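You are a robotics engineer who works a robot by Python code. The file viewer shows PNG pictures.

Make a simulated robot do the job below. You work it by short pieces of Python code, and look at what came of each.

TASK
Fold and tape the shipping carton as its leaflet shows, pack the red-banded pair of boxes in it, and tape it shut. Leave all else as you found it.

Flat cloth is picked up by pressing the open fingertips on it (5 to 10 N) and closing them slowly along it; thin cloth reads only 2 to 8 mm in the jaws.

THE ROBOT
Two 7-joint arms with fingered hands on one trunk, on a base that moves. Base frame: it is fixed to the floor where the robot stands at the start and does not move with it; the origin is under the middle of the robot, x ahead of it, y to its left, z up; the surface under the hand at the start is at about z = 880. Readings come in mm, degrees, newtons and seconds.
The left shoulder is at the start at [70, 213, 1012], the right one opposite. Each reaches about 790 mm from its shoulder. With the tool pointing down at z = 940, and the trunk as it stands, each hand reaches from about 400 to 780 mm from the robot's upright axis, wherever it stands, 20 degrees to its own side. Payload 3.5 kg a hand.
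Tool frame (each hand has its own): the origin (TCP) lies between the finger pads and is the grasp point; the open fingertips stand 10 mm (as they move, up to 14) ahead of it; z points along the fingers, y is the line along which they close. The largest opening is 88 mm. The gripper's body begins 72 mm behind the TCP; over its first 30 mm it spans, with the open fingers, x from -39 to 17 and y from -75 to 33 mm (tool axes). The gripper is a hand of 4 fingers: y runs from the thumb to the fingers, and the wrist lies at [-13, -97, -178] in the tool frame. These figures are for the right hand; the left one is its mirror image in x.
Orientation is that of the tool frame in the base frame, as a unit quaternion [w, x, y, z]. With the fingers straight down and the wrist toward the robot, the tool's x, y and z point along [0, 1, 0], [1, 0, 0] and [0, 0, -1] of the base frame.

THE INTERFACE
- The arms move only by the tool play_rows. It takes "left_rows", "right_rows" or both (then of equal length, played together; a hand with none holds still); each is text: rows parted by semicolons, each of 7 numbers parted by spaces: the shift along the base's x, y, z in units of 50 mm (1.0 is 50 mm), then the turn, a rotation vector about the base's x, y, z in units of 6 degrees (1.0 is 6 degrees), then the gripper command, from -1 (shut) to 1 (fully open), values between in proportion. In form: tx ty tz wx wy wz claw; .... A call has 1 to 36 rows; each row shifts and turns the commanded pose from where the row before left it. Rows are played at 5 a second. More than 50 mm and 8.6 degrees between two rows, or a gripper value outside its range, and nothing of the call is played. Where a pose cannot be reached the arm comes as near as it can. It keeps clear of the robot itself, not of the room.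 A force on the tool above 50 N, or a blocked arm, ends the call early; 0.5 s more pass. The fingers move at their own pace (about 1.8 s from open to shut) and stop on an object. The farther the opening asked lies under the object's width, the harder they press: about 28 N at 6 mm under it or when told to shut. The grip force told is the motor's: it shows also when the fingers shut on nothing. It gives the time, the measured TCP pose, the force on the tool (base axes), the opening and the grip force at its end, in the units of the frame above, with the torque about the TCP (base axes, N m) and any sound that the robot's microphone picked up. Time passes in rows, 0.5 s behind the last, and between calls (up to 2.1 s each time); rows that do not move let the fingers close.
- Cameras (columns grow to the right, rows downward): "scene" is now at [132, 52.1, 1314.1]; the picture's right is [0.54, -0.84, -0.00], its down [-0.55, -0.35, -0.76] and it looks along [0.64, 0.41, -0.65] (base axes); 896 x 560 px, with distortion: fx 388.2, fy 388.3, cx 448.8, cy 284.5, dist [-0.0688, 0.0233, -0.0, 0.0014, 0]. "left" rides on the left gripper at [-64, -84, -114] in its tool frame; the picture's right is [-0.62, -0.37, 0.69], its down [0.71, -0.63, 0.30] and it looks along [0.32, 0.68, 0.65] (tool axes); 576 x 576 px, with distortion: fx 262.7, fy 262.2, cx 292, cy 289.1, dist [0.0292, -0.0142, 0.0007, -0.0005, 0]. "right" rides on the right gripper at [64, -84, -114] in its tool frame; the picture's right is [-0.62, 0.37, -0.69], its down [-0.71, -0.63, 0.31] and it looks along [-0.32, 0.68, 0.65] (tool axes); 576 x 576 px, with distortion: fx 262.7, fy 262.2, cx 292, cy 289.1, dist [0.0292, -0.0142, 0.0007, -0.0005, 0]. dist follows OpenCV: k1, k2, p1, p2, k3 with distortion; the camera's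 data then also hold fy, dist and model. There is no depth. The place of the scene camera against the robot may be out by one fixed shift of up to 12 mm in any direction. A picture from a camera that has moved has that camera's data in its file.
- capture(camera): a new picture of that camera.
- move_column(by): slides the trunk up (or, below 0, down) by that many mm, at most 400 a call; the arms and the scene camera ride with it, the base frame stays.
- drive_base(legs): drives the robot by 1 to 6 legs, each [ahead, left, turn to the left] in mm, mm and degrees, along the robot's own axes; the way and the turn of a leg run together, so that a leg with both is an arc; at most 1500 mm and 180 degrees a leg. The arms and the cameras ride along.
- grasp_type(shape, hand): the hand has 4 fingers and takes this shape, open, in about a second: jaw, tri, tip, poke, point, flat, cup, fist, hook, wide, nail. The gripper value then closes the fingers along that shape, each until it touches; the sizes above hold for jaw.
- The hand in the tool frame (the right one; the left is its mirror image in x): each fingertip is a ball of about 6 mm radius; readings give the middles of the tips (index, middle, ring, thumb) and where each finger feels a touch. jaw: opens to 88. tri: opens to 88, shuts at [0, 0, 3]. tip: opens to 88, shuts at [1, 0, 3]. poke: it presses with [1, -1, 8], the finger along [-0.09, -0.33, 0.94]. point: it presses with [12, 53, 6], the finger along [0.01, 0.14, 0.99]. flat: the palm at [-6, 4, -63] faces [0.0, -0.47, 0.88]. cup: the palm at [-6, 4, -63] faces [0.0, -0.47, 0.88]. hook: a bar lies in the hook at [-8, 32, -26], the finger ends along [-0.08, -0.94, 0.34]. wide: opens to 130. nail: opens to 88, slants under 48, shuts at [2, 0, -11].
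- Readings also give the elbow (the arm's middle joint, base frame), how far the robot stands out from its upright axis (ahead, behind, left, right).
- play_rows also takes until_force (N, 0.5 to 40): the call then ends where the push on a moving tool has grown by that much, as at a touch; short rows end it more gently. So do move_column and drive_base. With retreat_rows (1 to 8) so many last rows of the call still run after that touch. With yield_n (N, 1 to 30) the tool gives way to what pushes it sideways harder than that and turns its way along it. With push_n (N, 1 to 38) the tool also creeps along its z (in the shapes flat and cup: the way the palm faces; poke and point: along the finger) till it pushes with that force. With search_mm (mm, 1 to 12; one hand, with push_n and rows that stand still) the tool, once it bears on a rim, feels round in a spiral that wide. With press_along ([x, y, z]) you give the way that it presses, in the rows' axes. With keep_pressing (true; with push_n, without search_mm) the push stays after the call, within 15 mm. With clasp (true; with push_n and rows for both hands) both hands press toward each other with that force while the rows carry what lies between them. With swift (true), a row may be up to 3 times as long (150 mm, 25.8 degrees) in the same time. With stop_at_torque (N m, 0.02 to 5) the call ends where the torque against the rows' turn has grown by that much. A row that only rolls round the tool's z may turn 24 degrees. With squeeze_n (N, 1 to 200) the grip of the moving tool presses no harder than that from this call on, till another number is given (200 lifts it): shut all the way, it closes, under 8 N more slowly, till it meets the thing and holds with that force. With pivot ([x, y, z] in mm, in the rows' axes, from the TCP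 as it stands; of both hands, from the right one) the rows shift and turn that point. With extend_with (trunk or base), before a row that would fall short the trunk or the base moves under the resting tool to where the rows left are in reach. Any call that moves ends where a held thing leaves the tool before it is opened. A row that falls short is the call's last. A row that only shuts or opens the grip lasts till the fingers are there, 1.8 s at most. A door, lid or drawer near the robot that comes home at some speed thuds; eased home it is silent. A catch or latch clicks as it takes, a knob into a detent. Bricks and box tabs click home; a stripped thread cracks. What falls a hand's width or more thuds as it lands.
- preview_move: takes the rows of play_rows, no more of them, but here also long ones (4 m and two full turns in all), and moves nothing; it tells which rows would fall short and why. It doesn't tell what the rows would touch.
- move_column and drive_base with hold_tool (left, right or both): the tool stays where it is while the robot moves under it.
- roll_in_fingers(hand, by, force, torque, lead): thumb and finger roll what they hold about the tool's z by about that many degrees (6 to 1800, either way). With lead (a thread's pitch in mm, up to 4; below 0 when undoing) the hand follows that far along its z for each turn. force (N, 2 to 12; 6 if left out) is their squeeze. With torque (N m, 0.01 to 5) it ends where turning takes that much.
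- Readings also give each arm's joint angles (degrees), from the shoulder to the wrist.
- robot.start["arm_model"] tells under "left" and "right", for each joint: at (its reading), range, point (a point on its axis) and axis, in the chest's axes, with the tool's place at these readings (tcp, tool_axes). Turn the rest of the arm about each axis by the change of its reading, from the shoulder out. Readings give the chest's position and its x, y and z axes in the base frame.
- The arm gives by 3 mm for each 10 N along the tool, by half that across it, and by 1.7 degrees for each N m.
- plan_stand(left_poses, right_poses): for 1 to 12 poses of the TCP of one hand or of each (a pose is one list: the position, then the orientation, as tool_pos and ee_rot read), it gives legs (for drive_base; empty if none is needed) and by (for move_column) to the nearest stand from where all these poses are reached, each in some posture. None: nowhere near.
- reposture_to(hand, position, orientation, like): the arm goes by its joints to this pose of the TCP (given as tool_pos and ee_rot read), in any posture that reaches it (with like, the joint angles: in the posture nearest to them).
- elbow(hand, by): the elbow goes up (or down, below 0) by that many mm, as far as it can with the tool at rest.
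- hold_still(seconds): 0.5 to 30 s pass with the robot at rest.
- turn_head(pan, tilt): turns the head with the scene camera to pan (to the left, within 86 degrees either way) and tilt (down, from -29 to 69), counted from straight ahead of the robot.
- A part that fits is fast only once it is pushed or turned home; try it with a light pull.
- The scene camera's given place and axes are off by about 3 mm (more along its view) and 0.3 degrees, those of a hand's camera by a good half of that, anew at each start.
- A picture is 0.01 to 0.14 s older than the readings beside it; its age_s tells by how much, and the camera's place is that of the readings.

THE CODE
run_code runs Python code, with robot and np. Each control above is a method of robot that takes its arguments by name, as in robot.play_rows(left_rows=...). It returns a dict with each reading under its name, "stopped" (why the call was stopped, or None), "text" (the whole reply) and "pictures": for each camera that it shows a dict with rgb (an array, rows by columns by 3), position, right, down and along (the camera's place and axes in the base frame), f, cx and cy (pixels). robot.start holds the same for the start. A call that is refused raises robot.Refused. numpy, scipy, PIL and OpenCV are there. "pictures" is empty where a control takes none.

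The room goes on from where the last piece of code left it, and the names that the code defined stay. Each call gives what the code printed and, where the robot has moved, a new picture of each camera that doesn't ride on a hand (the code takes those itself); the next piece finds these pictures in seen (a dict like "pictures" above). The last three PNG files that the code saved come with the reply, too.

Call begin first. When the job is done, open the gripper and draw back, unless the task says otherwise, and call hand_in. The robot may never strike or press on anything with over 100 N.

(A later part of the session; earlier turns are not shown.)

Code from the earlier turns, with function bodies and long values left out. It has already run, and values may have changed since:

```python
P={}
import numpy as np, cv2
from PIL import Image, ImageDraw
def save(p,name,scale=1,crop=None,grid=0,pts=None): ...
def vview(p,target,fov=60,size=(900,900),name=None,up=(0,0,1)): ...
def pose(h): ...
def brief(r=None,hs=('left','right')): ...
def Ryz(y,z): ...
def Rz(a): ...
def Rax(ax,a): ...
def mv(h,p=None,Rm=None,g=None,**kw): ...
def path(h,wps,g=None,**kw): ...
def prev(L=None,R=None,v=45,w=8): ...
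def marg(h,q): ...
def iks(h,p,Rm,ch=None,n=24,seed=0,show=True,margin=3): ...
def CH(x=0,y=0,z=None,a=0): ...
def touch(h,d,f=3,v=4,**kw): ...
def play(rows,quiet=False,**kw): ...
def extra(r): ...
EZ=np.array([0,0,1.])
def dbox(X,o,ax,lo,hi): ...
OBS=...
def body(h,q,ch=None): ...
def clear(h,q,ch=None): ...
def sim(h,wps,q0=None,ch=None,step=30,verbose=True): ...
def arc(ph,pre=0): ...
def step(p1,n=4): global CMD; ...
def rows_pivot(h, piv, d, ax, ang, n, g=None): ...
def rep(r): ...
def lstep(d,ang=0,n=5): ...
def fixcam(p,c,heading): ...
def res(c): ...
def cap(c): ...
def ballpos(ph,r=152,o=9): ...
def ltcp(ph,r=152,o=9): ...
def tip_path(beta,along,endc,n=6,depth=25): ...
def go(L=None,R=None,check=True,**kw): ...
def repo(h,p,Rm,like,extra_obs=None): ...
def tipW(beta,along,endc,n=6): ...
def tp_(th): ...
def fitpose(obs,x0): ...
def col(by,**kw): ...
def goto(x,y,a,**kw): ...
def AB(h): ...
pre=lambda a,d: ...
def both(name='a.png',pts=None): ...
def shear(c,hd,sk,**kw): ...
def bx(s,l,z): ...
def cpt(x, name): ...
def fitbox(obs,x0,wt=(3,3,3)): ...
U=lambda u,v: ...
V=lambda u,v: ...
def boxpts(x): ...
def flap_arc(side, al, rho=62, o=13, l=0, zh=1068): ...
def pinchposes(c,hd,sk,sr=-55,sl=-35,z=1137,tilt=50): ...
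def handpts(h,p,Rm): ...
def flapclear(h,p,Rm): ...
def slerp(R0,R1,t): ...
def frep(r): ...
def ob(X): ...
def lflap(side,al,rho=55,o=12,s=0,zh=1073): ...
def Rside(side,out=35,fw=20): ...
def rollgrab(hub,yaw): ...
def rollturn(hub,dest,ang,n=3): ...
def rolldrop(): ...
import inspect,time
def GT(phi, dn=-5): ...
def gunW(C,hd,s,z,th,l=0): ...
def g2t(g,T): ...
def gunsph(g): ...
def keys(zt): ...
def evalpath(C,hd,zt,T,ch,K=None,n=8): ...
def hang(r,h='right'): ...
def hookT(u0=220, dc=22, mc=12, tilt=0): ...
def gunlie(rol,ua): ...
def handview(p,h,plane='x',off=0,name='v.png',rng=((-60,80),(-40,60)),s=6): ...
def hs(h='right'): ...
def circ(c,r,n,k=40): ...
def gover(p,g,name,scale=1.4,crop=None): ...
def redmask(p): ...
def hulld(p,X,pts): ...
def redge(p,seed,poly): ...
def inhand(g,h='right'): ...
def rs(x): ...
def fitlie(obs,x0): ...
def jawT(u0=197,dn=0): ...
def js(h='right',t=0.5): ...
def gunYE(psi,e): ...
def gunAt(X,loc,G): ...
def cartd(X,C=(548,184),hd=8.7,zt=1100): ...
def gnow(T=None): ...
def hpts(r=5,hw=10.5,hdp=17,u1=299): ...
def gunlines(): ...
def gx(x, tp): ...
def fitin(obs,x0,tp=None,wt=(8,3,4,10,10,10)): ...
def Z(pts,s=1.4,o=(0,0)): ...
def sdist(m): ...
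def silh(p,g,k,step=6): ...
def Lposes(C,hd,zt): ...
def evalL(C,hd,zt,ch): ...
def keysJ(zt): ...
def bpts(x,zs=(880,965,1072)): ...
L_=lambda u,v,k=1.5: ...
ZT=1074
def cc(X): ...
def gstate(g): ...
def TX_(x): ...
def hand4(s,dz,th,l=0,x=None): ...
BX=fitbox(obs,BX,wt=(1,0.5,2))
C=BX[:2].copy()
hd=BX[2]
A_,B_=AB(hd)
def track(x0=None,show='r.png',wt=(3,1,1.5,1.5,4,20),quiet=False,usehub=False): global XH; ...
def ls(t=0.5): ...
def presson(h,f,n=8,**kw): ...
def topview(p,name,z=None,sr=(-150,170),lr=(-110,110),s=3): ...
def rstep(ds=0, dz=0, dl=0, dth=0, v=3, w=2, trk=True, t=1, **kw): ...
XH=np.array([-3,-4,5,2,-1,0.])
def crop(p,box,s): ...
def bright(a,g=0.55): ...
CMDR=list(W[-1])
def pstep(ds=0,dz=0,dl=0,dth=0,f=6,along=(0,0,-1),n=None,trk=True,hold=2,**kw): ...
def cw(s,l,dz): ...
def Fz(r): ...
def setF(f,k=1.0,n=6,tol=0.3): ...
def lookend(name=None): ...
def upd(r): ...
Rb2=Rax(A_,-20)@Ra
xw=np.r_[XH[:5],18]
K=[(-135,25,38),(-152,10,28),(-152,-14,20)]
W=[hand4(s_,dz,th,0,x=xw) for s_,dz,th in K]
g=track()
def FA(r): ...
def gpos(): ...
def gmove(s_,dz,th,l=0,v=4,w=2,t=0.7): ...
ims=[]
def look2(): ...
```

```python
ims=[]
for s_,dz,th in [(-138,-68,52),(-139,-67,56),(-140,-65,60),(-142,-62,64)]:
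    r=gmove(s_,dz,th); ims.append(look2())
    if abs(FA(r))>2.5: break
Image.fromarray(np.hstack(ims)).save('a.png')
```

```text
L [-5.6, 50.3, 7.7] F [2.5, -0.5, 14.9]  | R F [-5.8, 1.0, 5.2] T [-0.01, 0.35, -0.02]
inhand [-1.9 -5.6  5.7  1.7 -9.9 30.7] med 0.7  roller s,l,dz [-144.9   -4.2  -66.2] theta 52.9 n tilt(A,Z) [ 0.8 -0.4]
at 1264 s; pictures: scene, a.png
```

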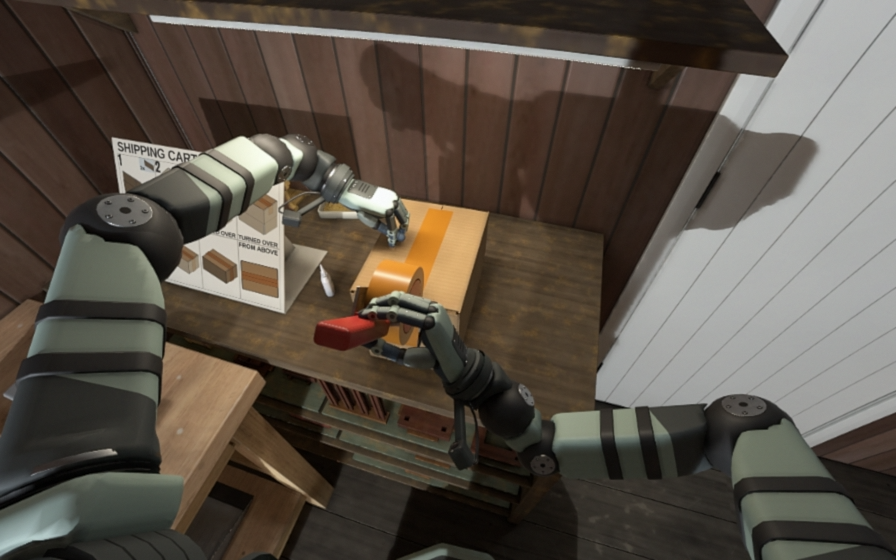

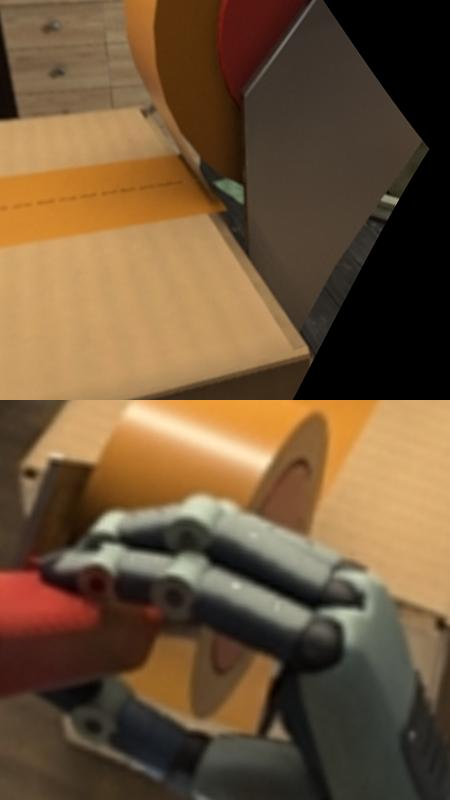

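```python
r=rstep(ds=-15,dz=5,v=4); r=rstep(ds=-35,dz=10,v=6)
P['s']=cap('scene'); P['l']=cap('left'); vview(P['l'],cw(-140,0,-10),fov=45,size=(900,700),name='v.png'); vview(P['s'],cw(-125,0,-30),fov=18,size=(800,700),name='v2.png')
```

```text
L [-5.5, 50.3, 7.7] F [-0.7, -0.0, 15.8]  | R F [-0.0, 0.0, -0.1] T [-0.04, 0.34, -0.01]
inhand [-3.7 -3.8  5.9  0.9 -9.8 28. ] med 0.5  roller s,l,dz [-142.8   -4.7  -61.8] theta 50.4 n tilt(A,Z) [1.7 0.1]
 L [-5.5, 50.3, 7.7] F [-0.4, -0.1, 15.9]  | R F [0.2, -0.0, -0.2] T [-0.02, 0.35, 0.0]
inhand [-3.2 -3.9  6.2  1.5 -9.1 21.1] med 0.5  roller s,l,dz [-164.7   -3.2  -36.4] theta 43.9 n tilt(A,Z) [1.1 0.3]
at 1269 s; pictures: scene, v.png, v2.png
```

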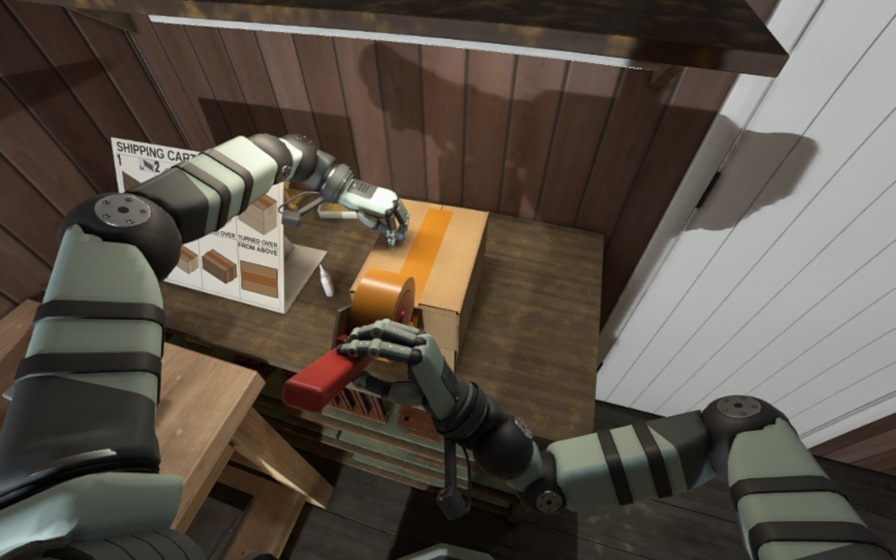

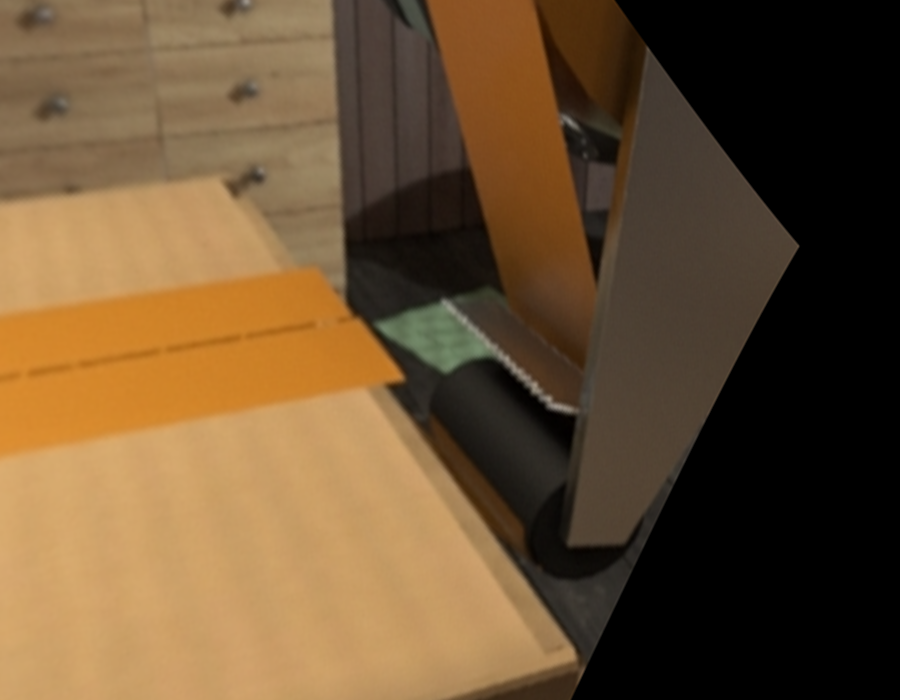

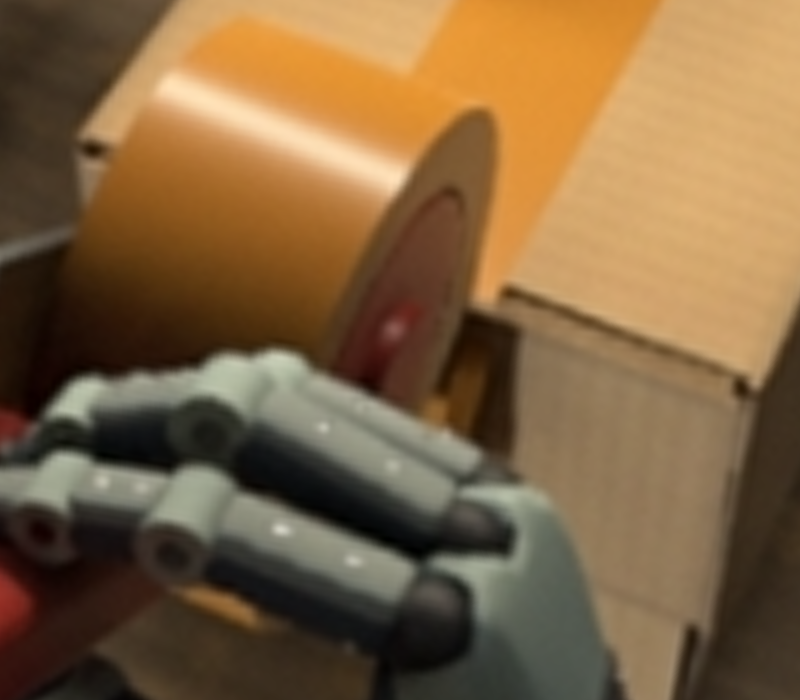

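```python
ims=[]
for s_,dz,th in [(-185,-30,60),(-200,0,75),(-225,20,85)]:
    r=gmove(s_,dz,th,v=6,w=3); P['s']=cap('scene'); P['l']=cap('left'); vview(P['l'],cw(-150,0,0),fov=50,size=(500,450),name='t1.jpg'); vview(P['s'],cw(-140,0,-20),fov=24,size=(500,450),name='t2.jpg')
    ims.append(np.vstack([np.array(Image.open('t1.jpg')),np.array(Image.open('t2.jpg'))]))
    if np.linalg.norm(np.array(r['right_mean force'])+[0,0,4.05])>2.5: break
Image.fromarray(np.hstack(ims)).save('a.png'); gover(P['r'],gx(XH,pose('right')),'r.png')
```

```text
L [-5.5, 50.2, 7.6] F [-0.7, -0.0, 15.6]  | R F [-0.1, -0.2, -0.2] T [-0.05, 0.25, 0.0]
inhand [-1.9 -4.4  7.1  1.9 -7.5 17.4] med 0.8  roller s,l,dz [-174.2    2.6  -24.3] theta 56.0 n tilt(A,Z) [-1.2  0.8]
 L [-5.5, 50.2, 7.6] F [-0.9, -0.1, 16.0]  | R F [-0.3, -0.2, -0.2] T [-0.01, 0.1, -0.04]
inhand [-4.3 -4.3  5.9  1.5 -8.5 19.8] med 1.8  roller s,l,dz [-205.2   -4.4   -2.3] theta 77.4 n tilt(A,Z) [ 0.8 -0.8]
   [ heard snap ]
 L [-4.8, 49.4, 8.1] F [-0.9, -0.3, 15.7]  | R F [0.1, 0.0, -0.0] T [-0.02, 0.15, -0.01]
inhand [-3.5 -5.1  6.4  1.1 -8.8 17.9] med 1.9  roller s,l,dz [-221.3    1.5   18.5] theta 83.3 n tilt(A,Z) [ 0.4 -0.1]
at 1277 s; pictures: scene, a.png, r.png
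```

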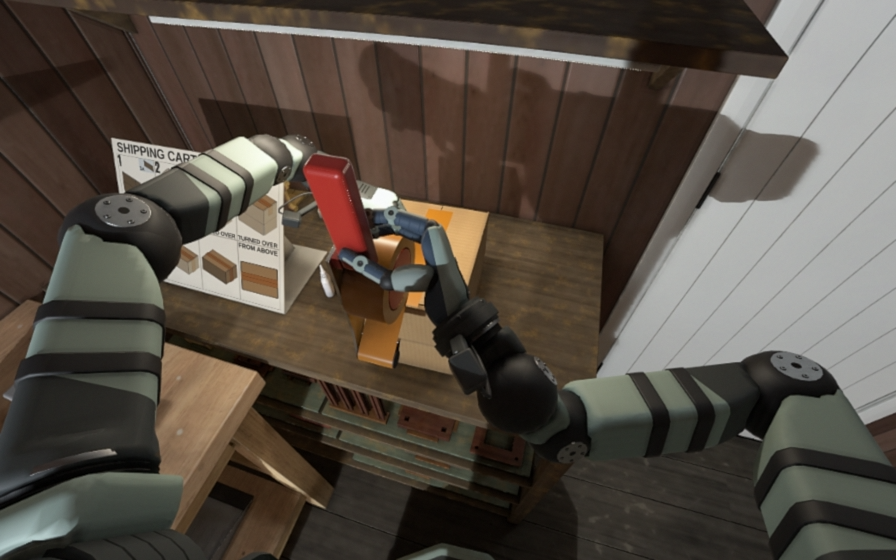

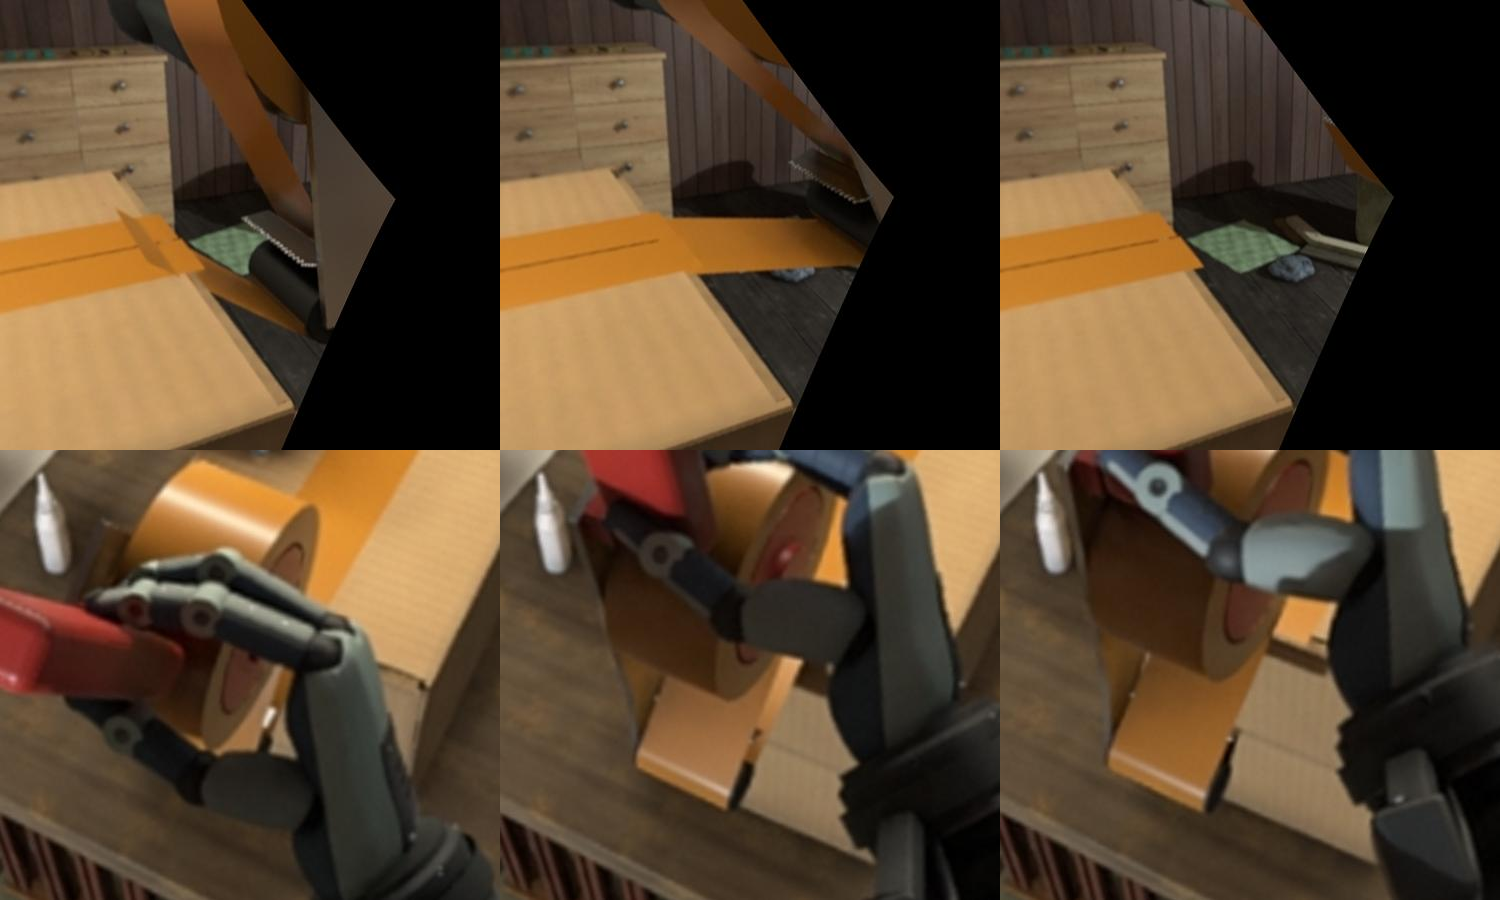

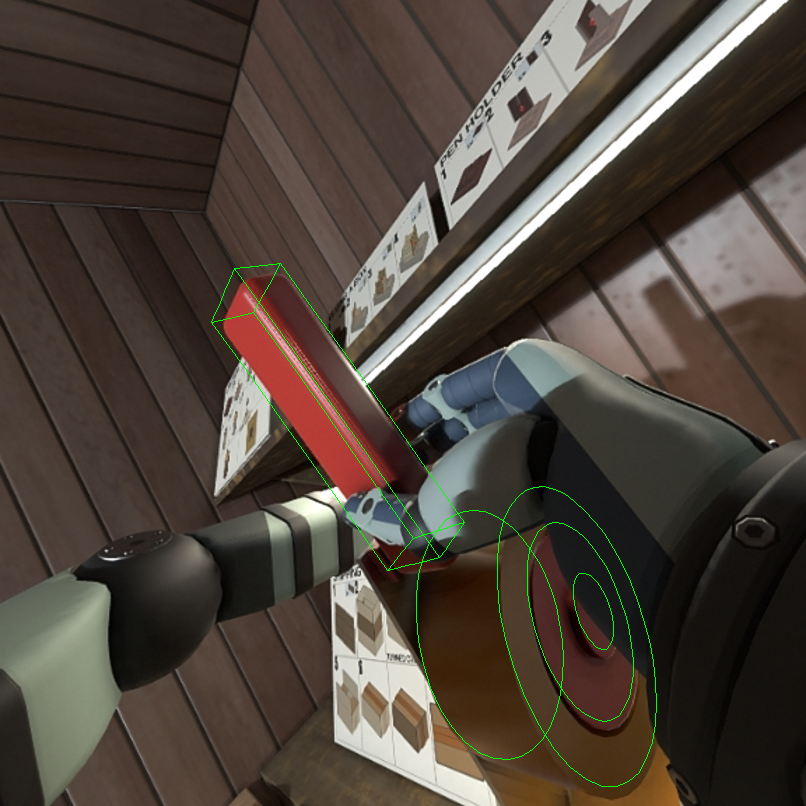

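```python
xw=XH.copy(); W=[hand4(-215,25,90,-100),hand4(-150,25,100,-215),hand4(-60,0,110,-230)]
sim('right',W); path('right',W,v=15,quiet=True); g=track(show=None,x0=np.r_[XH[:5],8]); gstate(g); js()
path('left',[(cw(-5,56,22),Rb2),(cw(-30,110,40),Rb2)],v=8,quiet=True); ls()
P['s']=cap('scene'); P['l']=cap('left'); vview(P['s'],cw(0,0,-40),fov=36,size=(900,900),name='v.png'); save(P['l'],'l.png',1.4)
```

```text
sim right: err 0 margin 6 q [94, 49, 72, 93, -21, -5, 9] elb [ 349. -433. 1268.] {}
inhand [-4.5 -4.3  6.5  2.9 -6.4 14.1] med 1.7  roller s,l,dz [ -43.1 -220.7   -7.2] theta 106.0 n tilt(A,Z) [-1.2  2.6]
 tips [[4, 13, 4], [-10, 11, 4], [-22, 6, -2], [0, -18, 2]] g 21.1 F [0.21, 0.13, -4.36] T [-0.01, -0.01, 0.0]
 L [-30.3, 111.5, 30.2] F [-0.1, 0.0, 0.1]  | R F [-0.2, -0.2, -0.4] T [0.01, -0.01, 0.05]
at 1287 s; pictures: scene, v.png, l.png
```

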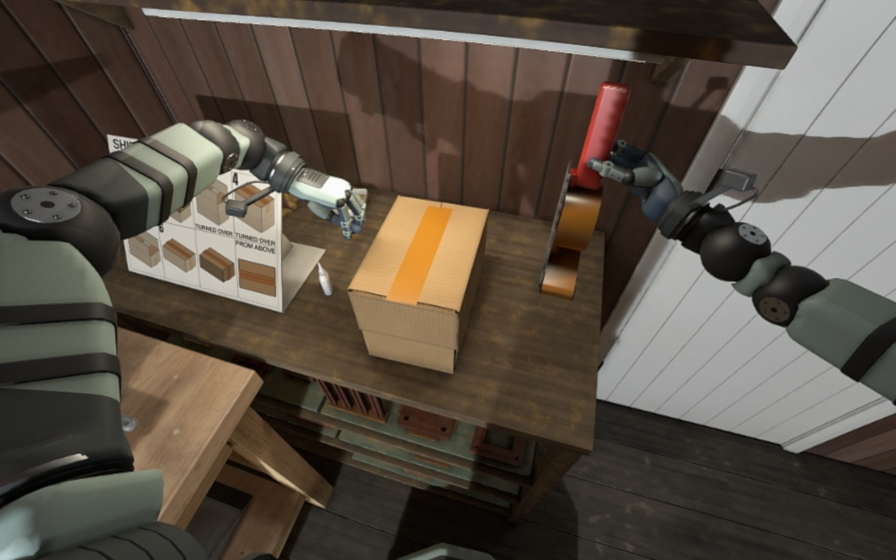

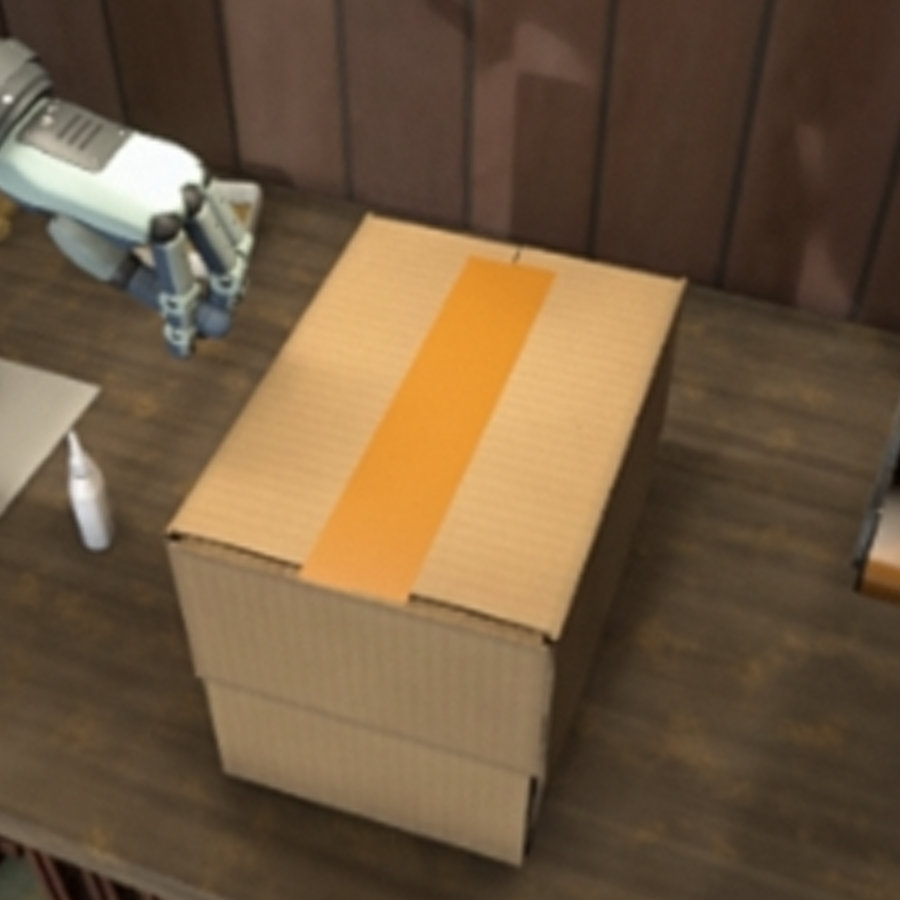

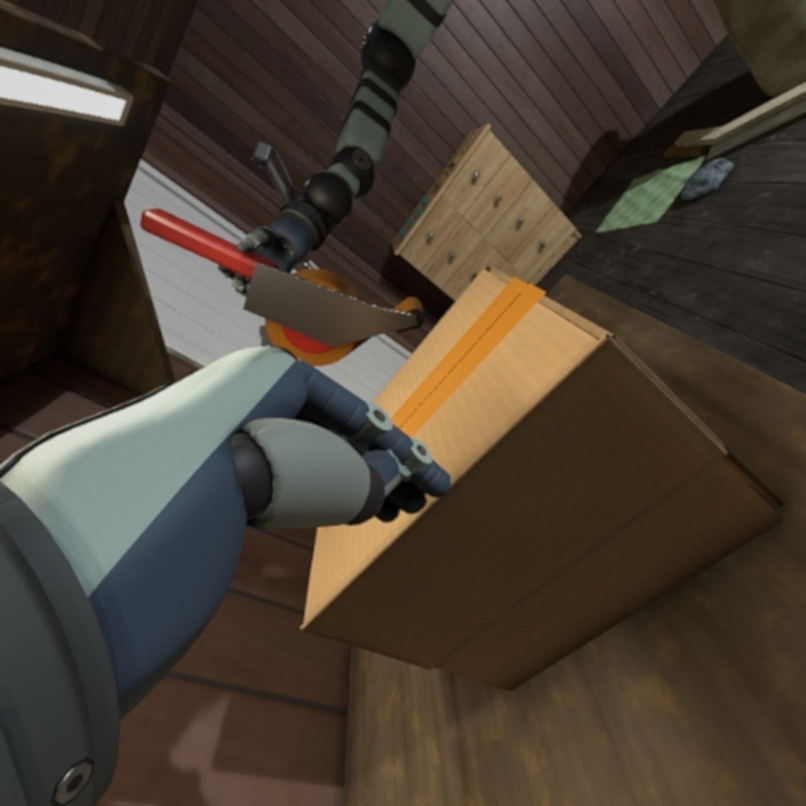

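```python
def gunsph(g):
    L=[((0,0,-14),13),((0,0,14),13),((105,57.6,0),57),((100,14,28),8),((183,16,28),4),((183,71,28),4),((180,27.5,0),17),((215,27.5,0),17),((250,27.5,0),17),((284,27.5,0),17)]
    return np.array([g[0]+g[1]@np.array(a,float) for a,r in L]),np.array([r for a,r in L])
def gclear(g):
    X,r=gunsph(g); return {k:float((dbox(X,*o)-r).min()) for k,o in OBS.items()}
K1=[(150,-55,145,0),(135,-55,145,-5),(135,0,145,-5),(135,20,120,2),(122,18,90,8),(112,14,58,5),(20,14,58,5)]
K2=[(20,14,58,5),(-112,14,58,5),(-135,18,30,18),(-150,0,-5,20),(-150,-10,-12,20),(-136,-55,-12,20)]
def evalK(C,hd,zt,K,ch,n=6,q0s=None):
    G=[gunW(C,hd,s_,zt+dz,th) for s_,dz,th,a in K]; W=[g2t(g,TX_([-3,-4,5,0,0,k[3]])) for g,k in zip(G,K)]
    out=None
    for q0 in (q0s or iks('right',*W[0],ch,n=n,show=False)[:3]):
        q,e,m,cl=sim('right',W,q0,ch,step=45,verbose=False)
        sc=m-10*e-max(0,15-min(cl.values()))
        if out is None or sc>out[0]: out=(sc,e,m,min(cl.values()),q0,q)
    gc={}
    for g in G:
        for k,v in gclear(g).items(): gc[k]=min(gc.get(k,999),round(v))
    X=np.array([w[0]+w[1]@np.array(a) for w in W for a in ([0,0,0],[64,-84,-114],[-13,-97,-178])]+[g[0]+g[1]@np.array([290,27,0]) for g in G])
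    return out,{k:v for k,v in gc.items() if v<60},round(np.linalg.norm(X[:,:2]-ch[0][:2],axis=1).min())
f=lambda o: None if o is None else (np.round(o[:4]).astype(int).tolist(),[np.round(q).astype(int).tolist() for q in o[4:]])
for Cc,h_ in [((530,110),-22),((520,90),-30)]:
  for zt,czs in ((1076,(1265,1180)),(992,(1180,))):
    for cz in czs:
      for b in [(70,-60,10),(70,-10,0),(40,-100,10)]:
        o,gc,hb=evalK(Cc,h_,zt,K1,CH(b[0],b[1],cz,b[2])); print(1,Cc,h_,zt,b,cz,f(o),gc,hb)
      for b in [(-100,-20,0),(-120,60,-15),(-60,-100,10)]:
        o,gc,hb=evalK(Cc,h_,zt,K2,CH(b[0],b[1],cz,b[2])); print(2,Cc,h_,zt,b,cz,f(o),gc,hb)
```

```text
1 (530, 110) -22 1076 (70, -60, 10) 1265 ([3, 0, 3, 19], [[86, 25, 86, 52, 23, -7, 46], [53, 6, 92, 126, -78, 38, -131]]) {'shelf': 5, 'wall': 22} 276
1 (530, 110) -22 1076 (70, -10, 0) 1265 ([5, 0, 5, 19], [[89, 8, 67, 32, 11, -24, 57], [65, 9, 81, 127, -78, 42, -115]]) {'shelf': 5, 'wall': 22} 272
1 (530, 110) -22 1076 (40, -100, 10) 1265 ([8, 0, 8, 19], [[90, 3, 30, 22, -13, -23, 99], [130, -9, 48, 117, -1, 94, 25]]) {'shelf': 5, 'wall': 22} 315
2 (530, 110) -22 1076 (-100, -20, 0) 1265 ([18, 0, 18, 129], [[70, 13, 95, 93, -36, 28, -68], [46, -4, 58, 67, -63, -28, -148]]) {} 287
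2 (530, 110) -22 1076 (-120, 60, -15) 1265 ([18, 0, 18, 129], [[70, 5, 99, 81, -24, 13, -59], [47, -5, 59, 65, -59, -41, -140]]) {} 270
2 (530, 110) -22 1076 (-60, -100, 10) 1265 ([5, 0, 5, 129], [[81, 11, 77, 96, -58, 46, -72], [43, -10, 59, 62, -64, -21, -154]]) {} 287
1 (530, 110) -22 1076 (70, -60, 10) 1180 ([15, 0, 15, 19], [[101, 25, 72, 56, 22, -12, 61], [145, -2, 42, 129, -50, 91, -14]]) {'shelf': 5, 'wall': 22} 276
1 (530, 110) -22 1076 (70, -10, 0) 1180 ([5, 0, 5, 19], [[104, 1, 14, 32, -29, -24, 116], [153, -5, 40, 130, -39, 85, 7]]) {'shelf': 5, 'wall': 22} 272
1 (530, 110) -22 1076 (40, -100, 10) 1180 ([25, 0, 25, 19], [[98, 8, 63, 29, 17, -24, 67], [130, 5, 60, 118, -11, 84, 1]]) {'shelf': 5, 'wall': 22} 315
2 (530, 110) -22 1076 (-100, -20, 0) 1180 ([6, 0, 6, 129], [[102, 15, 73, 94, -34, 43, -36], [62, -2, 55, 88, -63, -13, -151]]) {} 287
2 (530, 110) -22 1076 (-120, 60, -15) 1180 ([15, 0, 15, 129], [[100, 6, 75, 81, -30, 26, -27], [64, -3, 54, 85, -61, -24, -141]]) {} 270
2 (530, 110) -22 1076 (-60, -100, 10) 1180 ([3, 0, 3, 129], [[76, 11, 102, 100, -38, 47, -78], [58, -7, 57, 84, -64, -5, -158]]) {} 287
1 (530, 110) -22 992 (70, -60, 10) 1180 ([8, 0, 8, 66], [[105, 1, -7, 48, -36, 1, 124], [133, -5, 49, 129, 1, 102, 27]]) {'table': 13, 'wall': 22} 276
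1 (530, 110) -22 992 (70, -10, 0) 1180 ([5, 0, 5, 103], [[89, 8, 67, 33, 12, -24, 57], [65, 9, 81, 127, -78, 42, -115]]) {'table': 13, 'wall': 22} 272
1 (530, 110) -22 992 (40, -100, 10) 1180 ([8, 0, 8, 92], [[91, 3, 30, 22, -13, -23, 99], [130, -8, 48, 118, -1, 94, 26]]) {'table': 13, 'wall': 22} 315
2 (530, 110) -22 992 (-100, -20, 0) 1180 ([18, 0, 18, 130], [[70, 13, 96, 93, -36, 28, -68], [47, -4, 58, 68, -63, -28, -148]]) {'table': 44} 287
2 (530, 110) -22 992 (-120, 60, -15) 1180 ([18, 0, 18, 130], [[70, 5, 99, 81, -24, 13, -59], [48, -5, 59, 65, -59, -41, -140]]) {'table': 44} 270
2 (530, 110) -22 992 (-60, -100, 10) 1180 ([5, 0, 5, 130], [[82, 11, 77, 96, -58, 46, -72], [43, -10, 59, 62, -64, -20, -154]]) {'table': 44} 287
1 (520, 90) -30 1076 (70, -60, 10) 1265 ([4, 0, 4, 19], [[95, 39, 70, 77, 15, 6, 61], [134, -10, 44, 130, -24, 111, 6]]) {'shelf': 5} 254
1 (520, 90) -30 1076 (70, -10, 0) 1265 ([9, 0, 9, 19], [[111, 1, -2, 61, -34, 4, 116], [132, -6, 52, 132, 0, 106, 23]]) {'shelf': 5} 247
1 (520, 90) -30 1076 (40, -100, 10) 1265 ([12, 0, 12, 19], [[92, 28, 71, 63, 16, 2, 62], [123, -5, 54, 119, -6, 103, 9]]) {'shelf': 5} 294
2 (520, 90) -30 1076 (-100, -20, 0) 1265 ([9, 0, 9, 139], [[71, 12, 91, 97, -49, 37, -78], [43, -9, 59, 63, -64, -22, -153]]) {} 287
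2 (520, 90) -30 1076 (-120, 60, -15) 1265 ([15, 0, 15, 139], [[60, 3, 110, 88, -24, 20, -77], [45, -8, 58, 64, -60, -33, -146]]) {} 281
2 (520, 90) -30 1076 (-60, -100, 10) 1265 ([4, 0, 4, 139], [[67, 7, 92, 99, -66, 43, -100], [39, -16, 61, 54, -65, -17, -157]]) {} 292
1 (520, 90) -30 1076 (70, -60, 10) 1180 ([13, 0, 13, 19], [[120, 31, 40, 80, 6, -1, 84], [98, 12, 100, 131, 41, 102, 3]]) {'shelf': 5} 254
1 (520, 90) -30 1076 (70, -10, 0) 1180 ([12, 0, 12, 19], [[95, 29, 88, 64, 32, -3, 51], [148, -5, 44, 132, -51, 95, -14]]) {'shelf': 5} 247
1 (520, 90) -30 1076 (40, -100, 10) 1180 ([20, 0, 20, 19], [[95, 30, 88, 63, 33, 4, 55], [115, 8, 81, 120, 18, 95, 3]]) {'shelf': 5} 294
2 (520, 90) -30 1076 (-100, -20, 0) 1180 ([6, 0, 6, 139], [[77, 12, 102, 99, -34, 45, -74], [59, -6, 57, 85, -63, -6, -157]]) {} 287
2 (520, 90) -30 1076 (-120, 60, -15) 1180 ([16, 0, 16, 139], [[80, 6, 102, 89, -21, 31, -58], [62, -6, 55, 84, -60, -16, -148]]) {} 281
2 (520, 90) -30 1076 (-60, -100, 10) 1180 ([2, 0, 2, 139], [[75, 6, 100, 101, -56, 53, -97], [55, -12, 59, 78, -65, 1, -163]]) {} 292
1 (520, 90) -30 992 (70, -60, 10) 1180 ([4, 0, 4, 103], [[95, 39, 70, 77, 15, 6, 61], [134, -10, 45, 130, -24, 111, 6]]) {'table': 13} 254
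1 (520, 90) -30 992 (70, -10, 0) 1180 ([9, 0, 9, 88], [[111, 1, -2, 61, -34, 4, 116], [132, -6, 52, 132, 0, 105, 23]]) {'table': 13} 247
1 (520, 90) -30 992 (40, -100, 10) 1180 ([12, 0, 12, 103], [[93, 28, 71, 63, 16, 2, 62], [123, -5, 54, 119, -5, 103, 9]]) {'table': 13} 294
2 (520, 90) -30 992 (-100, -20, 0) 1180 ([9, 0, 9, 136], [[71, 12, 91, 97, -49, 38, -78], [44, -9, 59, 64, -64, -22, -153]]) {'table': 44} 287
2 (520, 90) -30 992 (-120, 60, -15) 1180 ([15, 0, 15, 136], [[60, 3, 110, 88, -24, 20, -77], [45, -8, 58, 64, -60, -33, -146]]) {'table': 44} 281
2 (520, 90) -30 992 (-60, -100, 10) 1180 ([4, 0, 4, 136], [[67, 7, 92, 99, -66, 43, -100], [39, -16, 61, 55, -65, -16, -157]]) {'table': 44} 292
at 1287 s; pictures: none, as the robot has not moved
```

```python
KA=[(150,-55,145,0),(135,-55,145,-5),(135,0,145,-5),(154,-5,125,2),(154,-5,85,8),(148,8,70,9),(130,18,58,10),(112,14,58,5),(0,14,58,5),(-112,14,58,5),(-135,18,30,18),(-150,0,-5,20),(-136,-55,-12,20)]
def Lhold(Cc,h_,zt,s_=0,l=55,tilt=20,yaw=0):
    a,b=AB(h_); return np.r_[Cc,zt+7]+a*s_+b*l, Rz(yaw)@Rax(a,-tilt)@Ryz(-b,-EZ)
def evalL2(Cc,h_,zt,ch):
    out=None
    for yaw in (0,30,60):
        W=Lhold(Cc,h_,zt,yaw=yaw)
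        for q in iks('left',*W,ch,n=4,show=False)[:2]:
            X,r=body('left',q,ch); d=min((np.linalg.norm(X[:,None]-gunsph(gunW(Cc,h_,s_,zt+dz,th))[0][None],axis=2)-r[:,None]-gunsph(gunW(Cc,h_,0,0,0))[1][None]).min() for s_,dz,th,a in KA)
            cl=min(clear('left',q,ch).values()); sc=min(marg('left',q),25)-max(0,25-cl)-max(0,20-d)
            if out is None or sc>out[0]: out=(sc,yaw,d,cl,q)
    return out
res_=[]; rng=np.random.RandomState(2); t0=time.time()
while time.time()-t0<100:
    h_=rng.uniform(-42,-20); yc=rng.uniform(20,130); xc=380-0.09*(yc+60-60)+12+123*np.cos(np.radians(h_))+88*abs(np.sin(np.radians(h_)))+rng.uniform(-8,10)
    b=(rng.uniform(-70,30),rng.uniform(-120,40),rng.uniform(-10,15)); cz=rng.choice([1265,1220])
    ch=CH(b[0],b[1],cz,b[2]); o,gc,hb=evalK((xc,yc),h_,1076,KA,ch,n=4)
    if o is None or o[0]<4 or min(gc.values())<8 or hb<235: continue
    ol=evalL2((xc,yc),h_,1076,ch); res_.append((min(o[0],ol[0] if ol else -99),(xc,yc,h_),b,cz,hb,gc,o,ol))
res_.sort(key=lambda x:-x[0]); print(len(res_))
for s_,c_,b,cz,hb,gc,o,ol in res_[:7]: print(np.round(c_),np.round(b),cz,'hb',hb,gc,'R',f(o),'\n      L',f(ol))
```

```text
0
at 1287 s; pictures: none, as the robot has not moved
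```

```python
def diag(Cc,h_,zt,K,ch,q0):
    G=[gunW(Cc,h_,s_,zt+dz,th) for s_,dz,th,a in K]; W=[g2t(g,TX_([-3,-4,5,0,0,k[3]])) for g,k in zip(G,K)]; q=q0
    for k,w in zip(K,W):
        q,e,m,cl=sim('right',[w],q,ch,step=45,verbose=False); print('  ',k,np.round(q).astype(int).tolist(),round(e),round(m),{a:round(b) for a,b in cl.items() if b<40})
Cc=(520,90); h_=-30
for b in [(-20,-50,5,1265),(-40,0,-5,1265)]:
    ch=CH(b[0],b[1],b[3],b[2]); o,gc,hb=evalK(Cc,h_,1076,KA,ch,n=8); print(b,f(o),gc,hb)
    if o: diag(Cc,h_,1076,KA,ch,o[4])
    print('L',f(evalL2(Cc,h_,1076,ch)))
```

```text
(-20, -50, 5, 1265) None {'shelf': 23} 230
L ([-1, 60, -6, 119], [[107, 47, 58, 86, 12, -29, -93]])
(-40, 0, -5, 1265) None {'shelf': 23} 224
L ([2, 60, -3, 110], [[92, 59, 84, 92, 31, -19, -101]])
at 1287 s; pictures: none, as the robot has not moved
```

```python
KP1=[(150,-55,143,0),(135,-55,143,-5),(135,0,143,-5),(154,-5,125,2),(154,-5,85,8),(148,8,70,9),(130,18,58,10),(112,14,58,5),(50,14,58,5)]
KP2=[(50,14,58,5),(-112,14,58,5),(-135,18,30,18),(-150,0,-5,20),(-136,-55,-12,20)]
def evalL3(Cc,h_,zt,ch,K,opts):
    out=None; GS=[gunsph(gunW(Cc,h_,s_,zt+dz,th)) for s_,dz,th,a in K]
    for op in opts:
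        W=Lhold(Cc,h_,zt,*op)
        for q in iks('left',*W,ch,n=4,show=False)[:2]:
            X,r=body('left',q,ch); d=min((np.linalg.norm(X[:,None]-G_[None],axis=2)-r[:,None]-rg[None]).min() for G_,rg in GS)
            cl=min(clear('left',q,ch).values()); sc=min(marg('left',q),25)-max(0,25-cl)-max(0,25-d)
            if out is None or sc>out[0]: out=(sc,d,cl,0,op,q)
    return out
Cc=(522,20); h_=-8
def srch(K,Kl,opts,rx,ry,ra,czs,T=45,zt=1076,hbmin=240):
    res_=[]; rng=np.random.RandomState(3); t0=time.time(); n=0
    while time.time()-t0<T:
        b=(rng.uniform(*rx),rng.uniform(*ry),rng.uniform(*ra)); cz=rng.choice(czs); n+=1
        ch=CH(b[0],b[1],cz,b[2]); o,gc,hb=evalK(Cc,h_,zt,K,ch,n=4)
        if o is None or o[0]<4 or hb<hbmin: continue
        ol=evalL3(Cc,h_,zt,ch,Kl,opts); res_.append((min(o[0],ol[0] if ol else -99),b,cz,hb,gc,o,ol))
    res_.sort(key=lambda x:-x[0]); print(n,len(res_))
    for s_,b,cz,hb,gc,o,ol in res_[:5]: print(np.round(b),cz,'hb',hb,gc,'R',f(o),'\n      L',f(ol))
srch(KP1,KP1,[(-65,0,0,0)],(20,110),(-220,-80),(10,35),[1265,1220])
srch(KP2,KP2[1:],[(-20,55,20,0),(-20,55,20,30),(20,55,20,30)],(-130,-20),(-280,-100),(-20,15),[1265,1220,1160])
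```

```text
67 20
[  32. -188.   30.] 1220 hb 357 {'shelf': 23, 'wall': 9} R ([10, 0, 10, 48], [[92, 32, 82, 33, 27, -26, 40], [90, 45, 71, 134, -71, 48, -86]]) 
      L ([9, 9, 99, 0], [[-65, 0, 0, 0], [122, 4, 43, 72, 3, -69, -104]])
[  72. -174.   21.] 1220 hb 315 {'shelf': 23, 'wall': 9} R ([10, 0, 10, 48], [[91, 25, 87, 41, 29, -19, 39], [86, 31, 74, 134, -74, 50, -94]]) 
      L ([9, 9, 83, 0], [[-65, 0, 0, 0], [130, 23, 45, 97, 17, -56, -110]])
[  81. -137.   11.] 1220 hb 297 {'shelf': 23, 'wall': 9} R ([10, 0, 10, 48], [[94, 8, 62, 27, 8, -35, 60], [98, 25, 61, 132, -74, 49, -78]]) 
      L ([9, 9, 72, 0], [[-65, 0, 0, 0], [130, 39, 53, 110, 32, -45, -110]])
[ 106. -159.   12.] 1265 hb 278 {'shelf': 23, 'wall': 9} R ([10, 0, 10, 48], [[86, 15, 87, 41, 25, -18, 37], [74, 21, 75, 132, -74, 41, -101]]) 
      L ([9, 9, 64, 0], [[-65, 0, 0, 0], [129, 42, 47, 116, 29, -40, -114]])
[  47. -107.   18.] 1265 hb 326 {'shelf': 23, 'wall': 9} R ([8, 0, 8, 48], [[88, 18, 60, 22, 2, -39, 60], [90, 42, 58, 136, -74, 35, -82]]) 
      L ([9, 9, 74, 0], [[-65, 0, 0, 0], [122, 18, 49, 95, 17, -46, -106]])
54 19
[ -95. -128.   -3.] 1265 hb 244 {} R ([26, 0, 26, 116], [[72, 11, 100, 81, -22, 6, -54], [50, 4, 57, 76, -58, -43, -143]]) 
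      L ([25, 49, 136, 0], [[-20, 55, 20, 30], [108, 51, 52, 74, 10, -45, -98]])
[-109. -149.    7.] 1265 hb 264 {} R ([23, 0, 23, 116], [[74, 23, 96, 86, -27, 12, -52], [50, 10, 59, 79, -61, -39, -146]]) 
      L ([25, 49, 144, 0], [[-20, 55, 20, 30], [99, 30, 55, 50, 3, -57, -94]])
[-106. -130.   10.] 1265 hb 255 {} R ([20, 0, 20, 116], [[74, 30, 95, 92, -29, 13, -52], [50, 16, 60, 85, -60, -40, -149]]) 
      L ([25, 49, 144, 0], [[-20, 55, 20, 30], [99, 25, 56, 50, 4, -55, -93]])
[ -97. -135.   -9.] 1265 hb 247 {} R ([20, 0, 20, 116], [[72, 1, 101, 71, -19, 1, -54], [49, -3, 58, 68, -58, -47, -138]]) 
      L ([25, 41, 133, 0], [[-20, 55, 20, 30], [113, 61, 49, 79, 14, -44, -102]])
[-123. -124.  -10.] 1265 hb 269 {} R ([19, 0, 19, 116], [[74, -3, 100, 61, -19, -5, -50], [48, -4, 61, 62, -58, -52, -133]]) 
      L ([25, 49, 136, 0], [[-20, 55, 20, 30], [110, 57, 49, 72, 11, -47, -99]])
at 1287 s; pictures: none, as the robot has not moved
```

```python
import inspect
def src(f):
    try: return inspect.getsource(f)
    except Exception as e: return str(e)
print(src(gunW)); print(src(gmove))
p=cap('scene'); save(p,'a.png',1.5)
pr=cap('right'); save(pr,'b.png',1.3)
pl=cap('left'); save(pl,'c.png',1.3)
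brief()
print(C,hd,ZT,A_,B_,BX,XH)
print(KP1);print(KP2)
```

```text
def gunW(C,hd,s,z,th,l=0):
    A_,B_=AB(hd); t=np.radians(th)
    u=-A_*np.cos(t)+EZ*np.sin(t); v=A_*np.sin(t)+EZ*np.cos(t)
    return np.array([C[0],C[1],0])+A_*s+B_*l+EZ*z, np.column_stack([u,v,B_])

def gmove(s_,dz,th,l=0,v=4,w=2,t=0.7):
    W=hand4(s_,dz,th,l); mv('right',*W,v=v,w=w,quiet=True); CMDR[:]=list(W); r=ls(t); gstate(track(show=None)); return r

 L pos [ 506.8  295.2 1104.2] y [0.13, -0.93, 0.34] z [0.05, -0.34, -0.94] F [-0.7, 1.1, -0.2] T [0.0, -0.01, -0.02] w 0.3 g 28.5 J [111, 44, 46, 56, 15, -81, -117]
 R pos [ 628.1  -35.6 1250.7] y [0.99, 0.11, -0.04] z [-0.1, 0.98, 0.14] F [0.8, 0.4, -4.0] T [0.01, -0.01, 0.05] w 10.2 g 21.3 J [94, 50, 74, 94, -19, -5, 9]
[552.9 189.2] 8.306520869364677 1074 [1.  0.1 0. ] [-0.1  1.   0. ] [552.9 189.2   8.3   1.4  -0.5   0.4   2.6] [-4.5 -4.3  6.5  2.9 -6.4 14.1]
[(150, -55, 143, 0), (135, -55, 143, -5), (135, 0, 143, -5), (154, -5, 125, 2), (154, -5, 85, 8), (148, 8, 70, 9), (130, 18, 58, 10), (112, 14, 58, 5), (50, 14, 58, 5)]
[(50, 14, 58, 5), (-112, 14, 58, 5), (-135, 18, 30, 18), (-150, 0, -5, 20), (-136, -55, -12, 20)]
at 1287 s; pictures: a.png, b.png, c.png
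```

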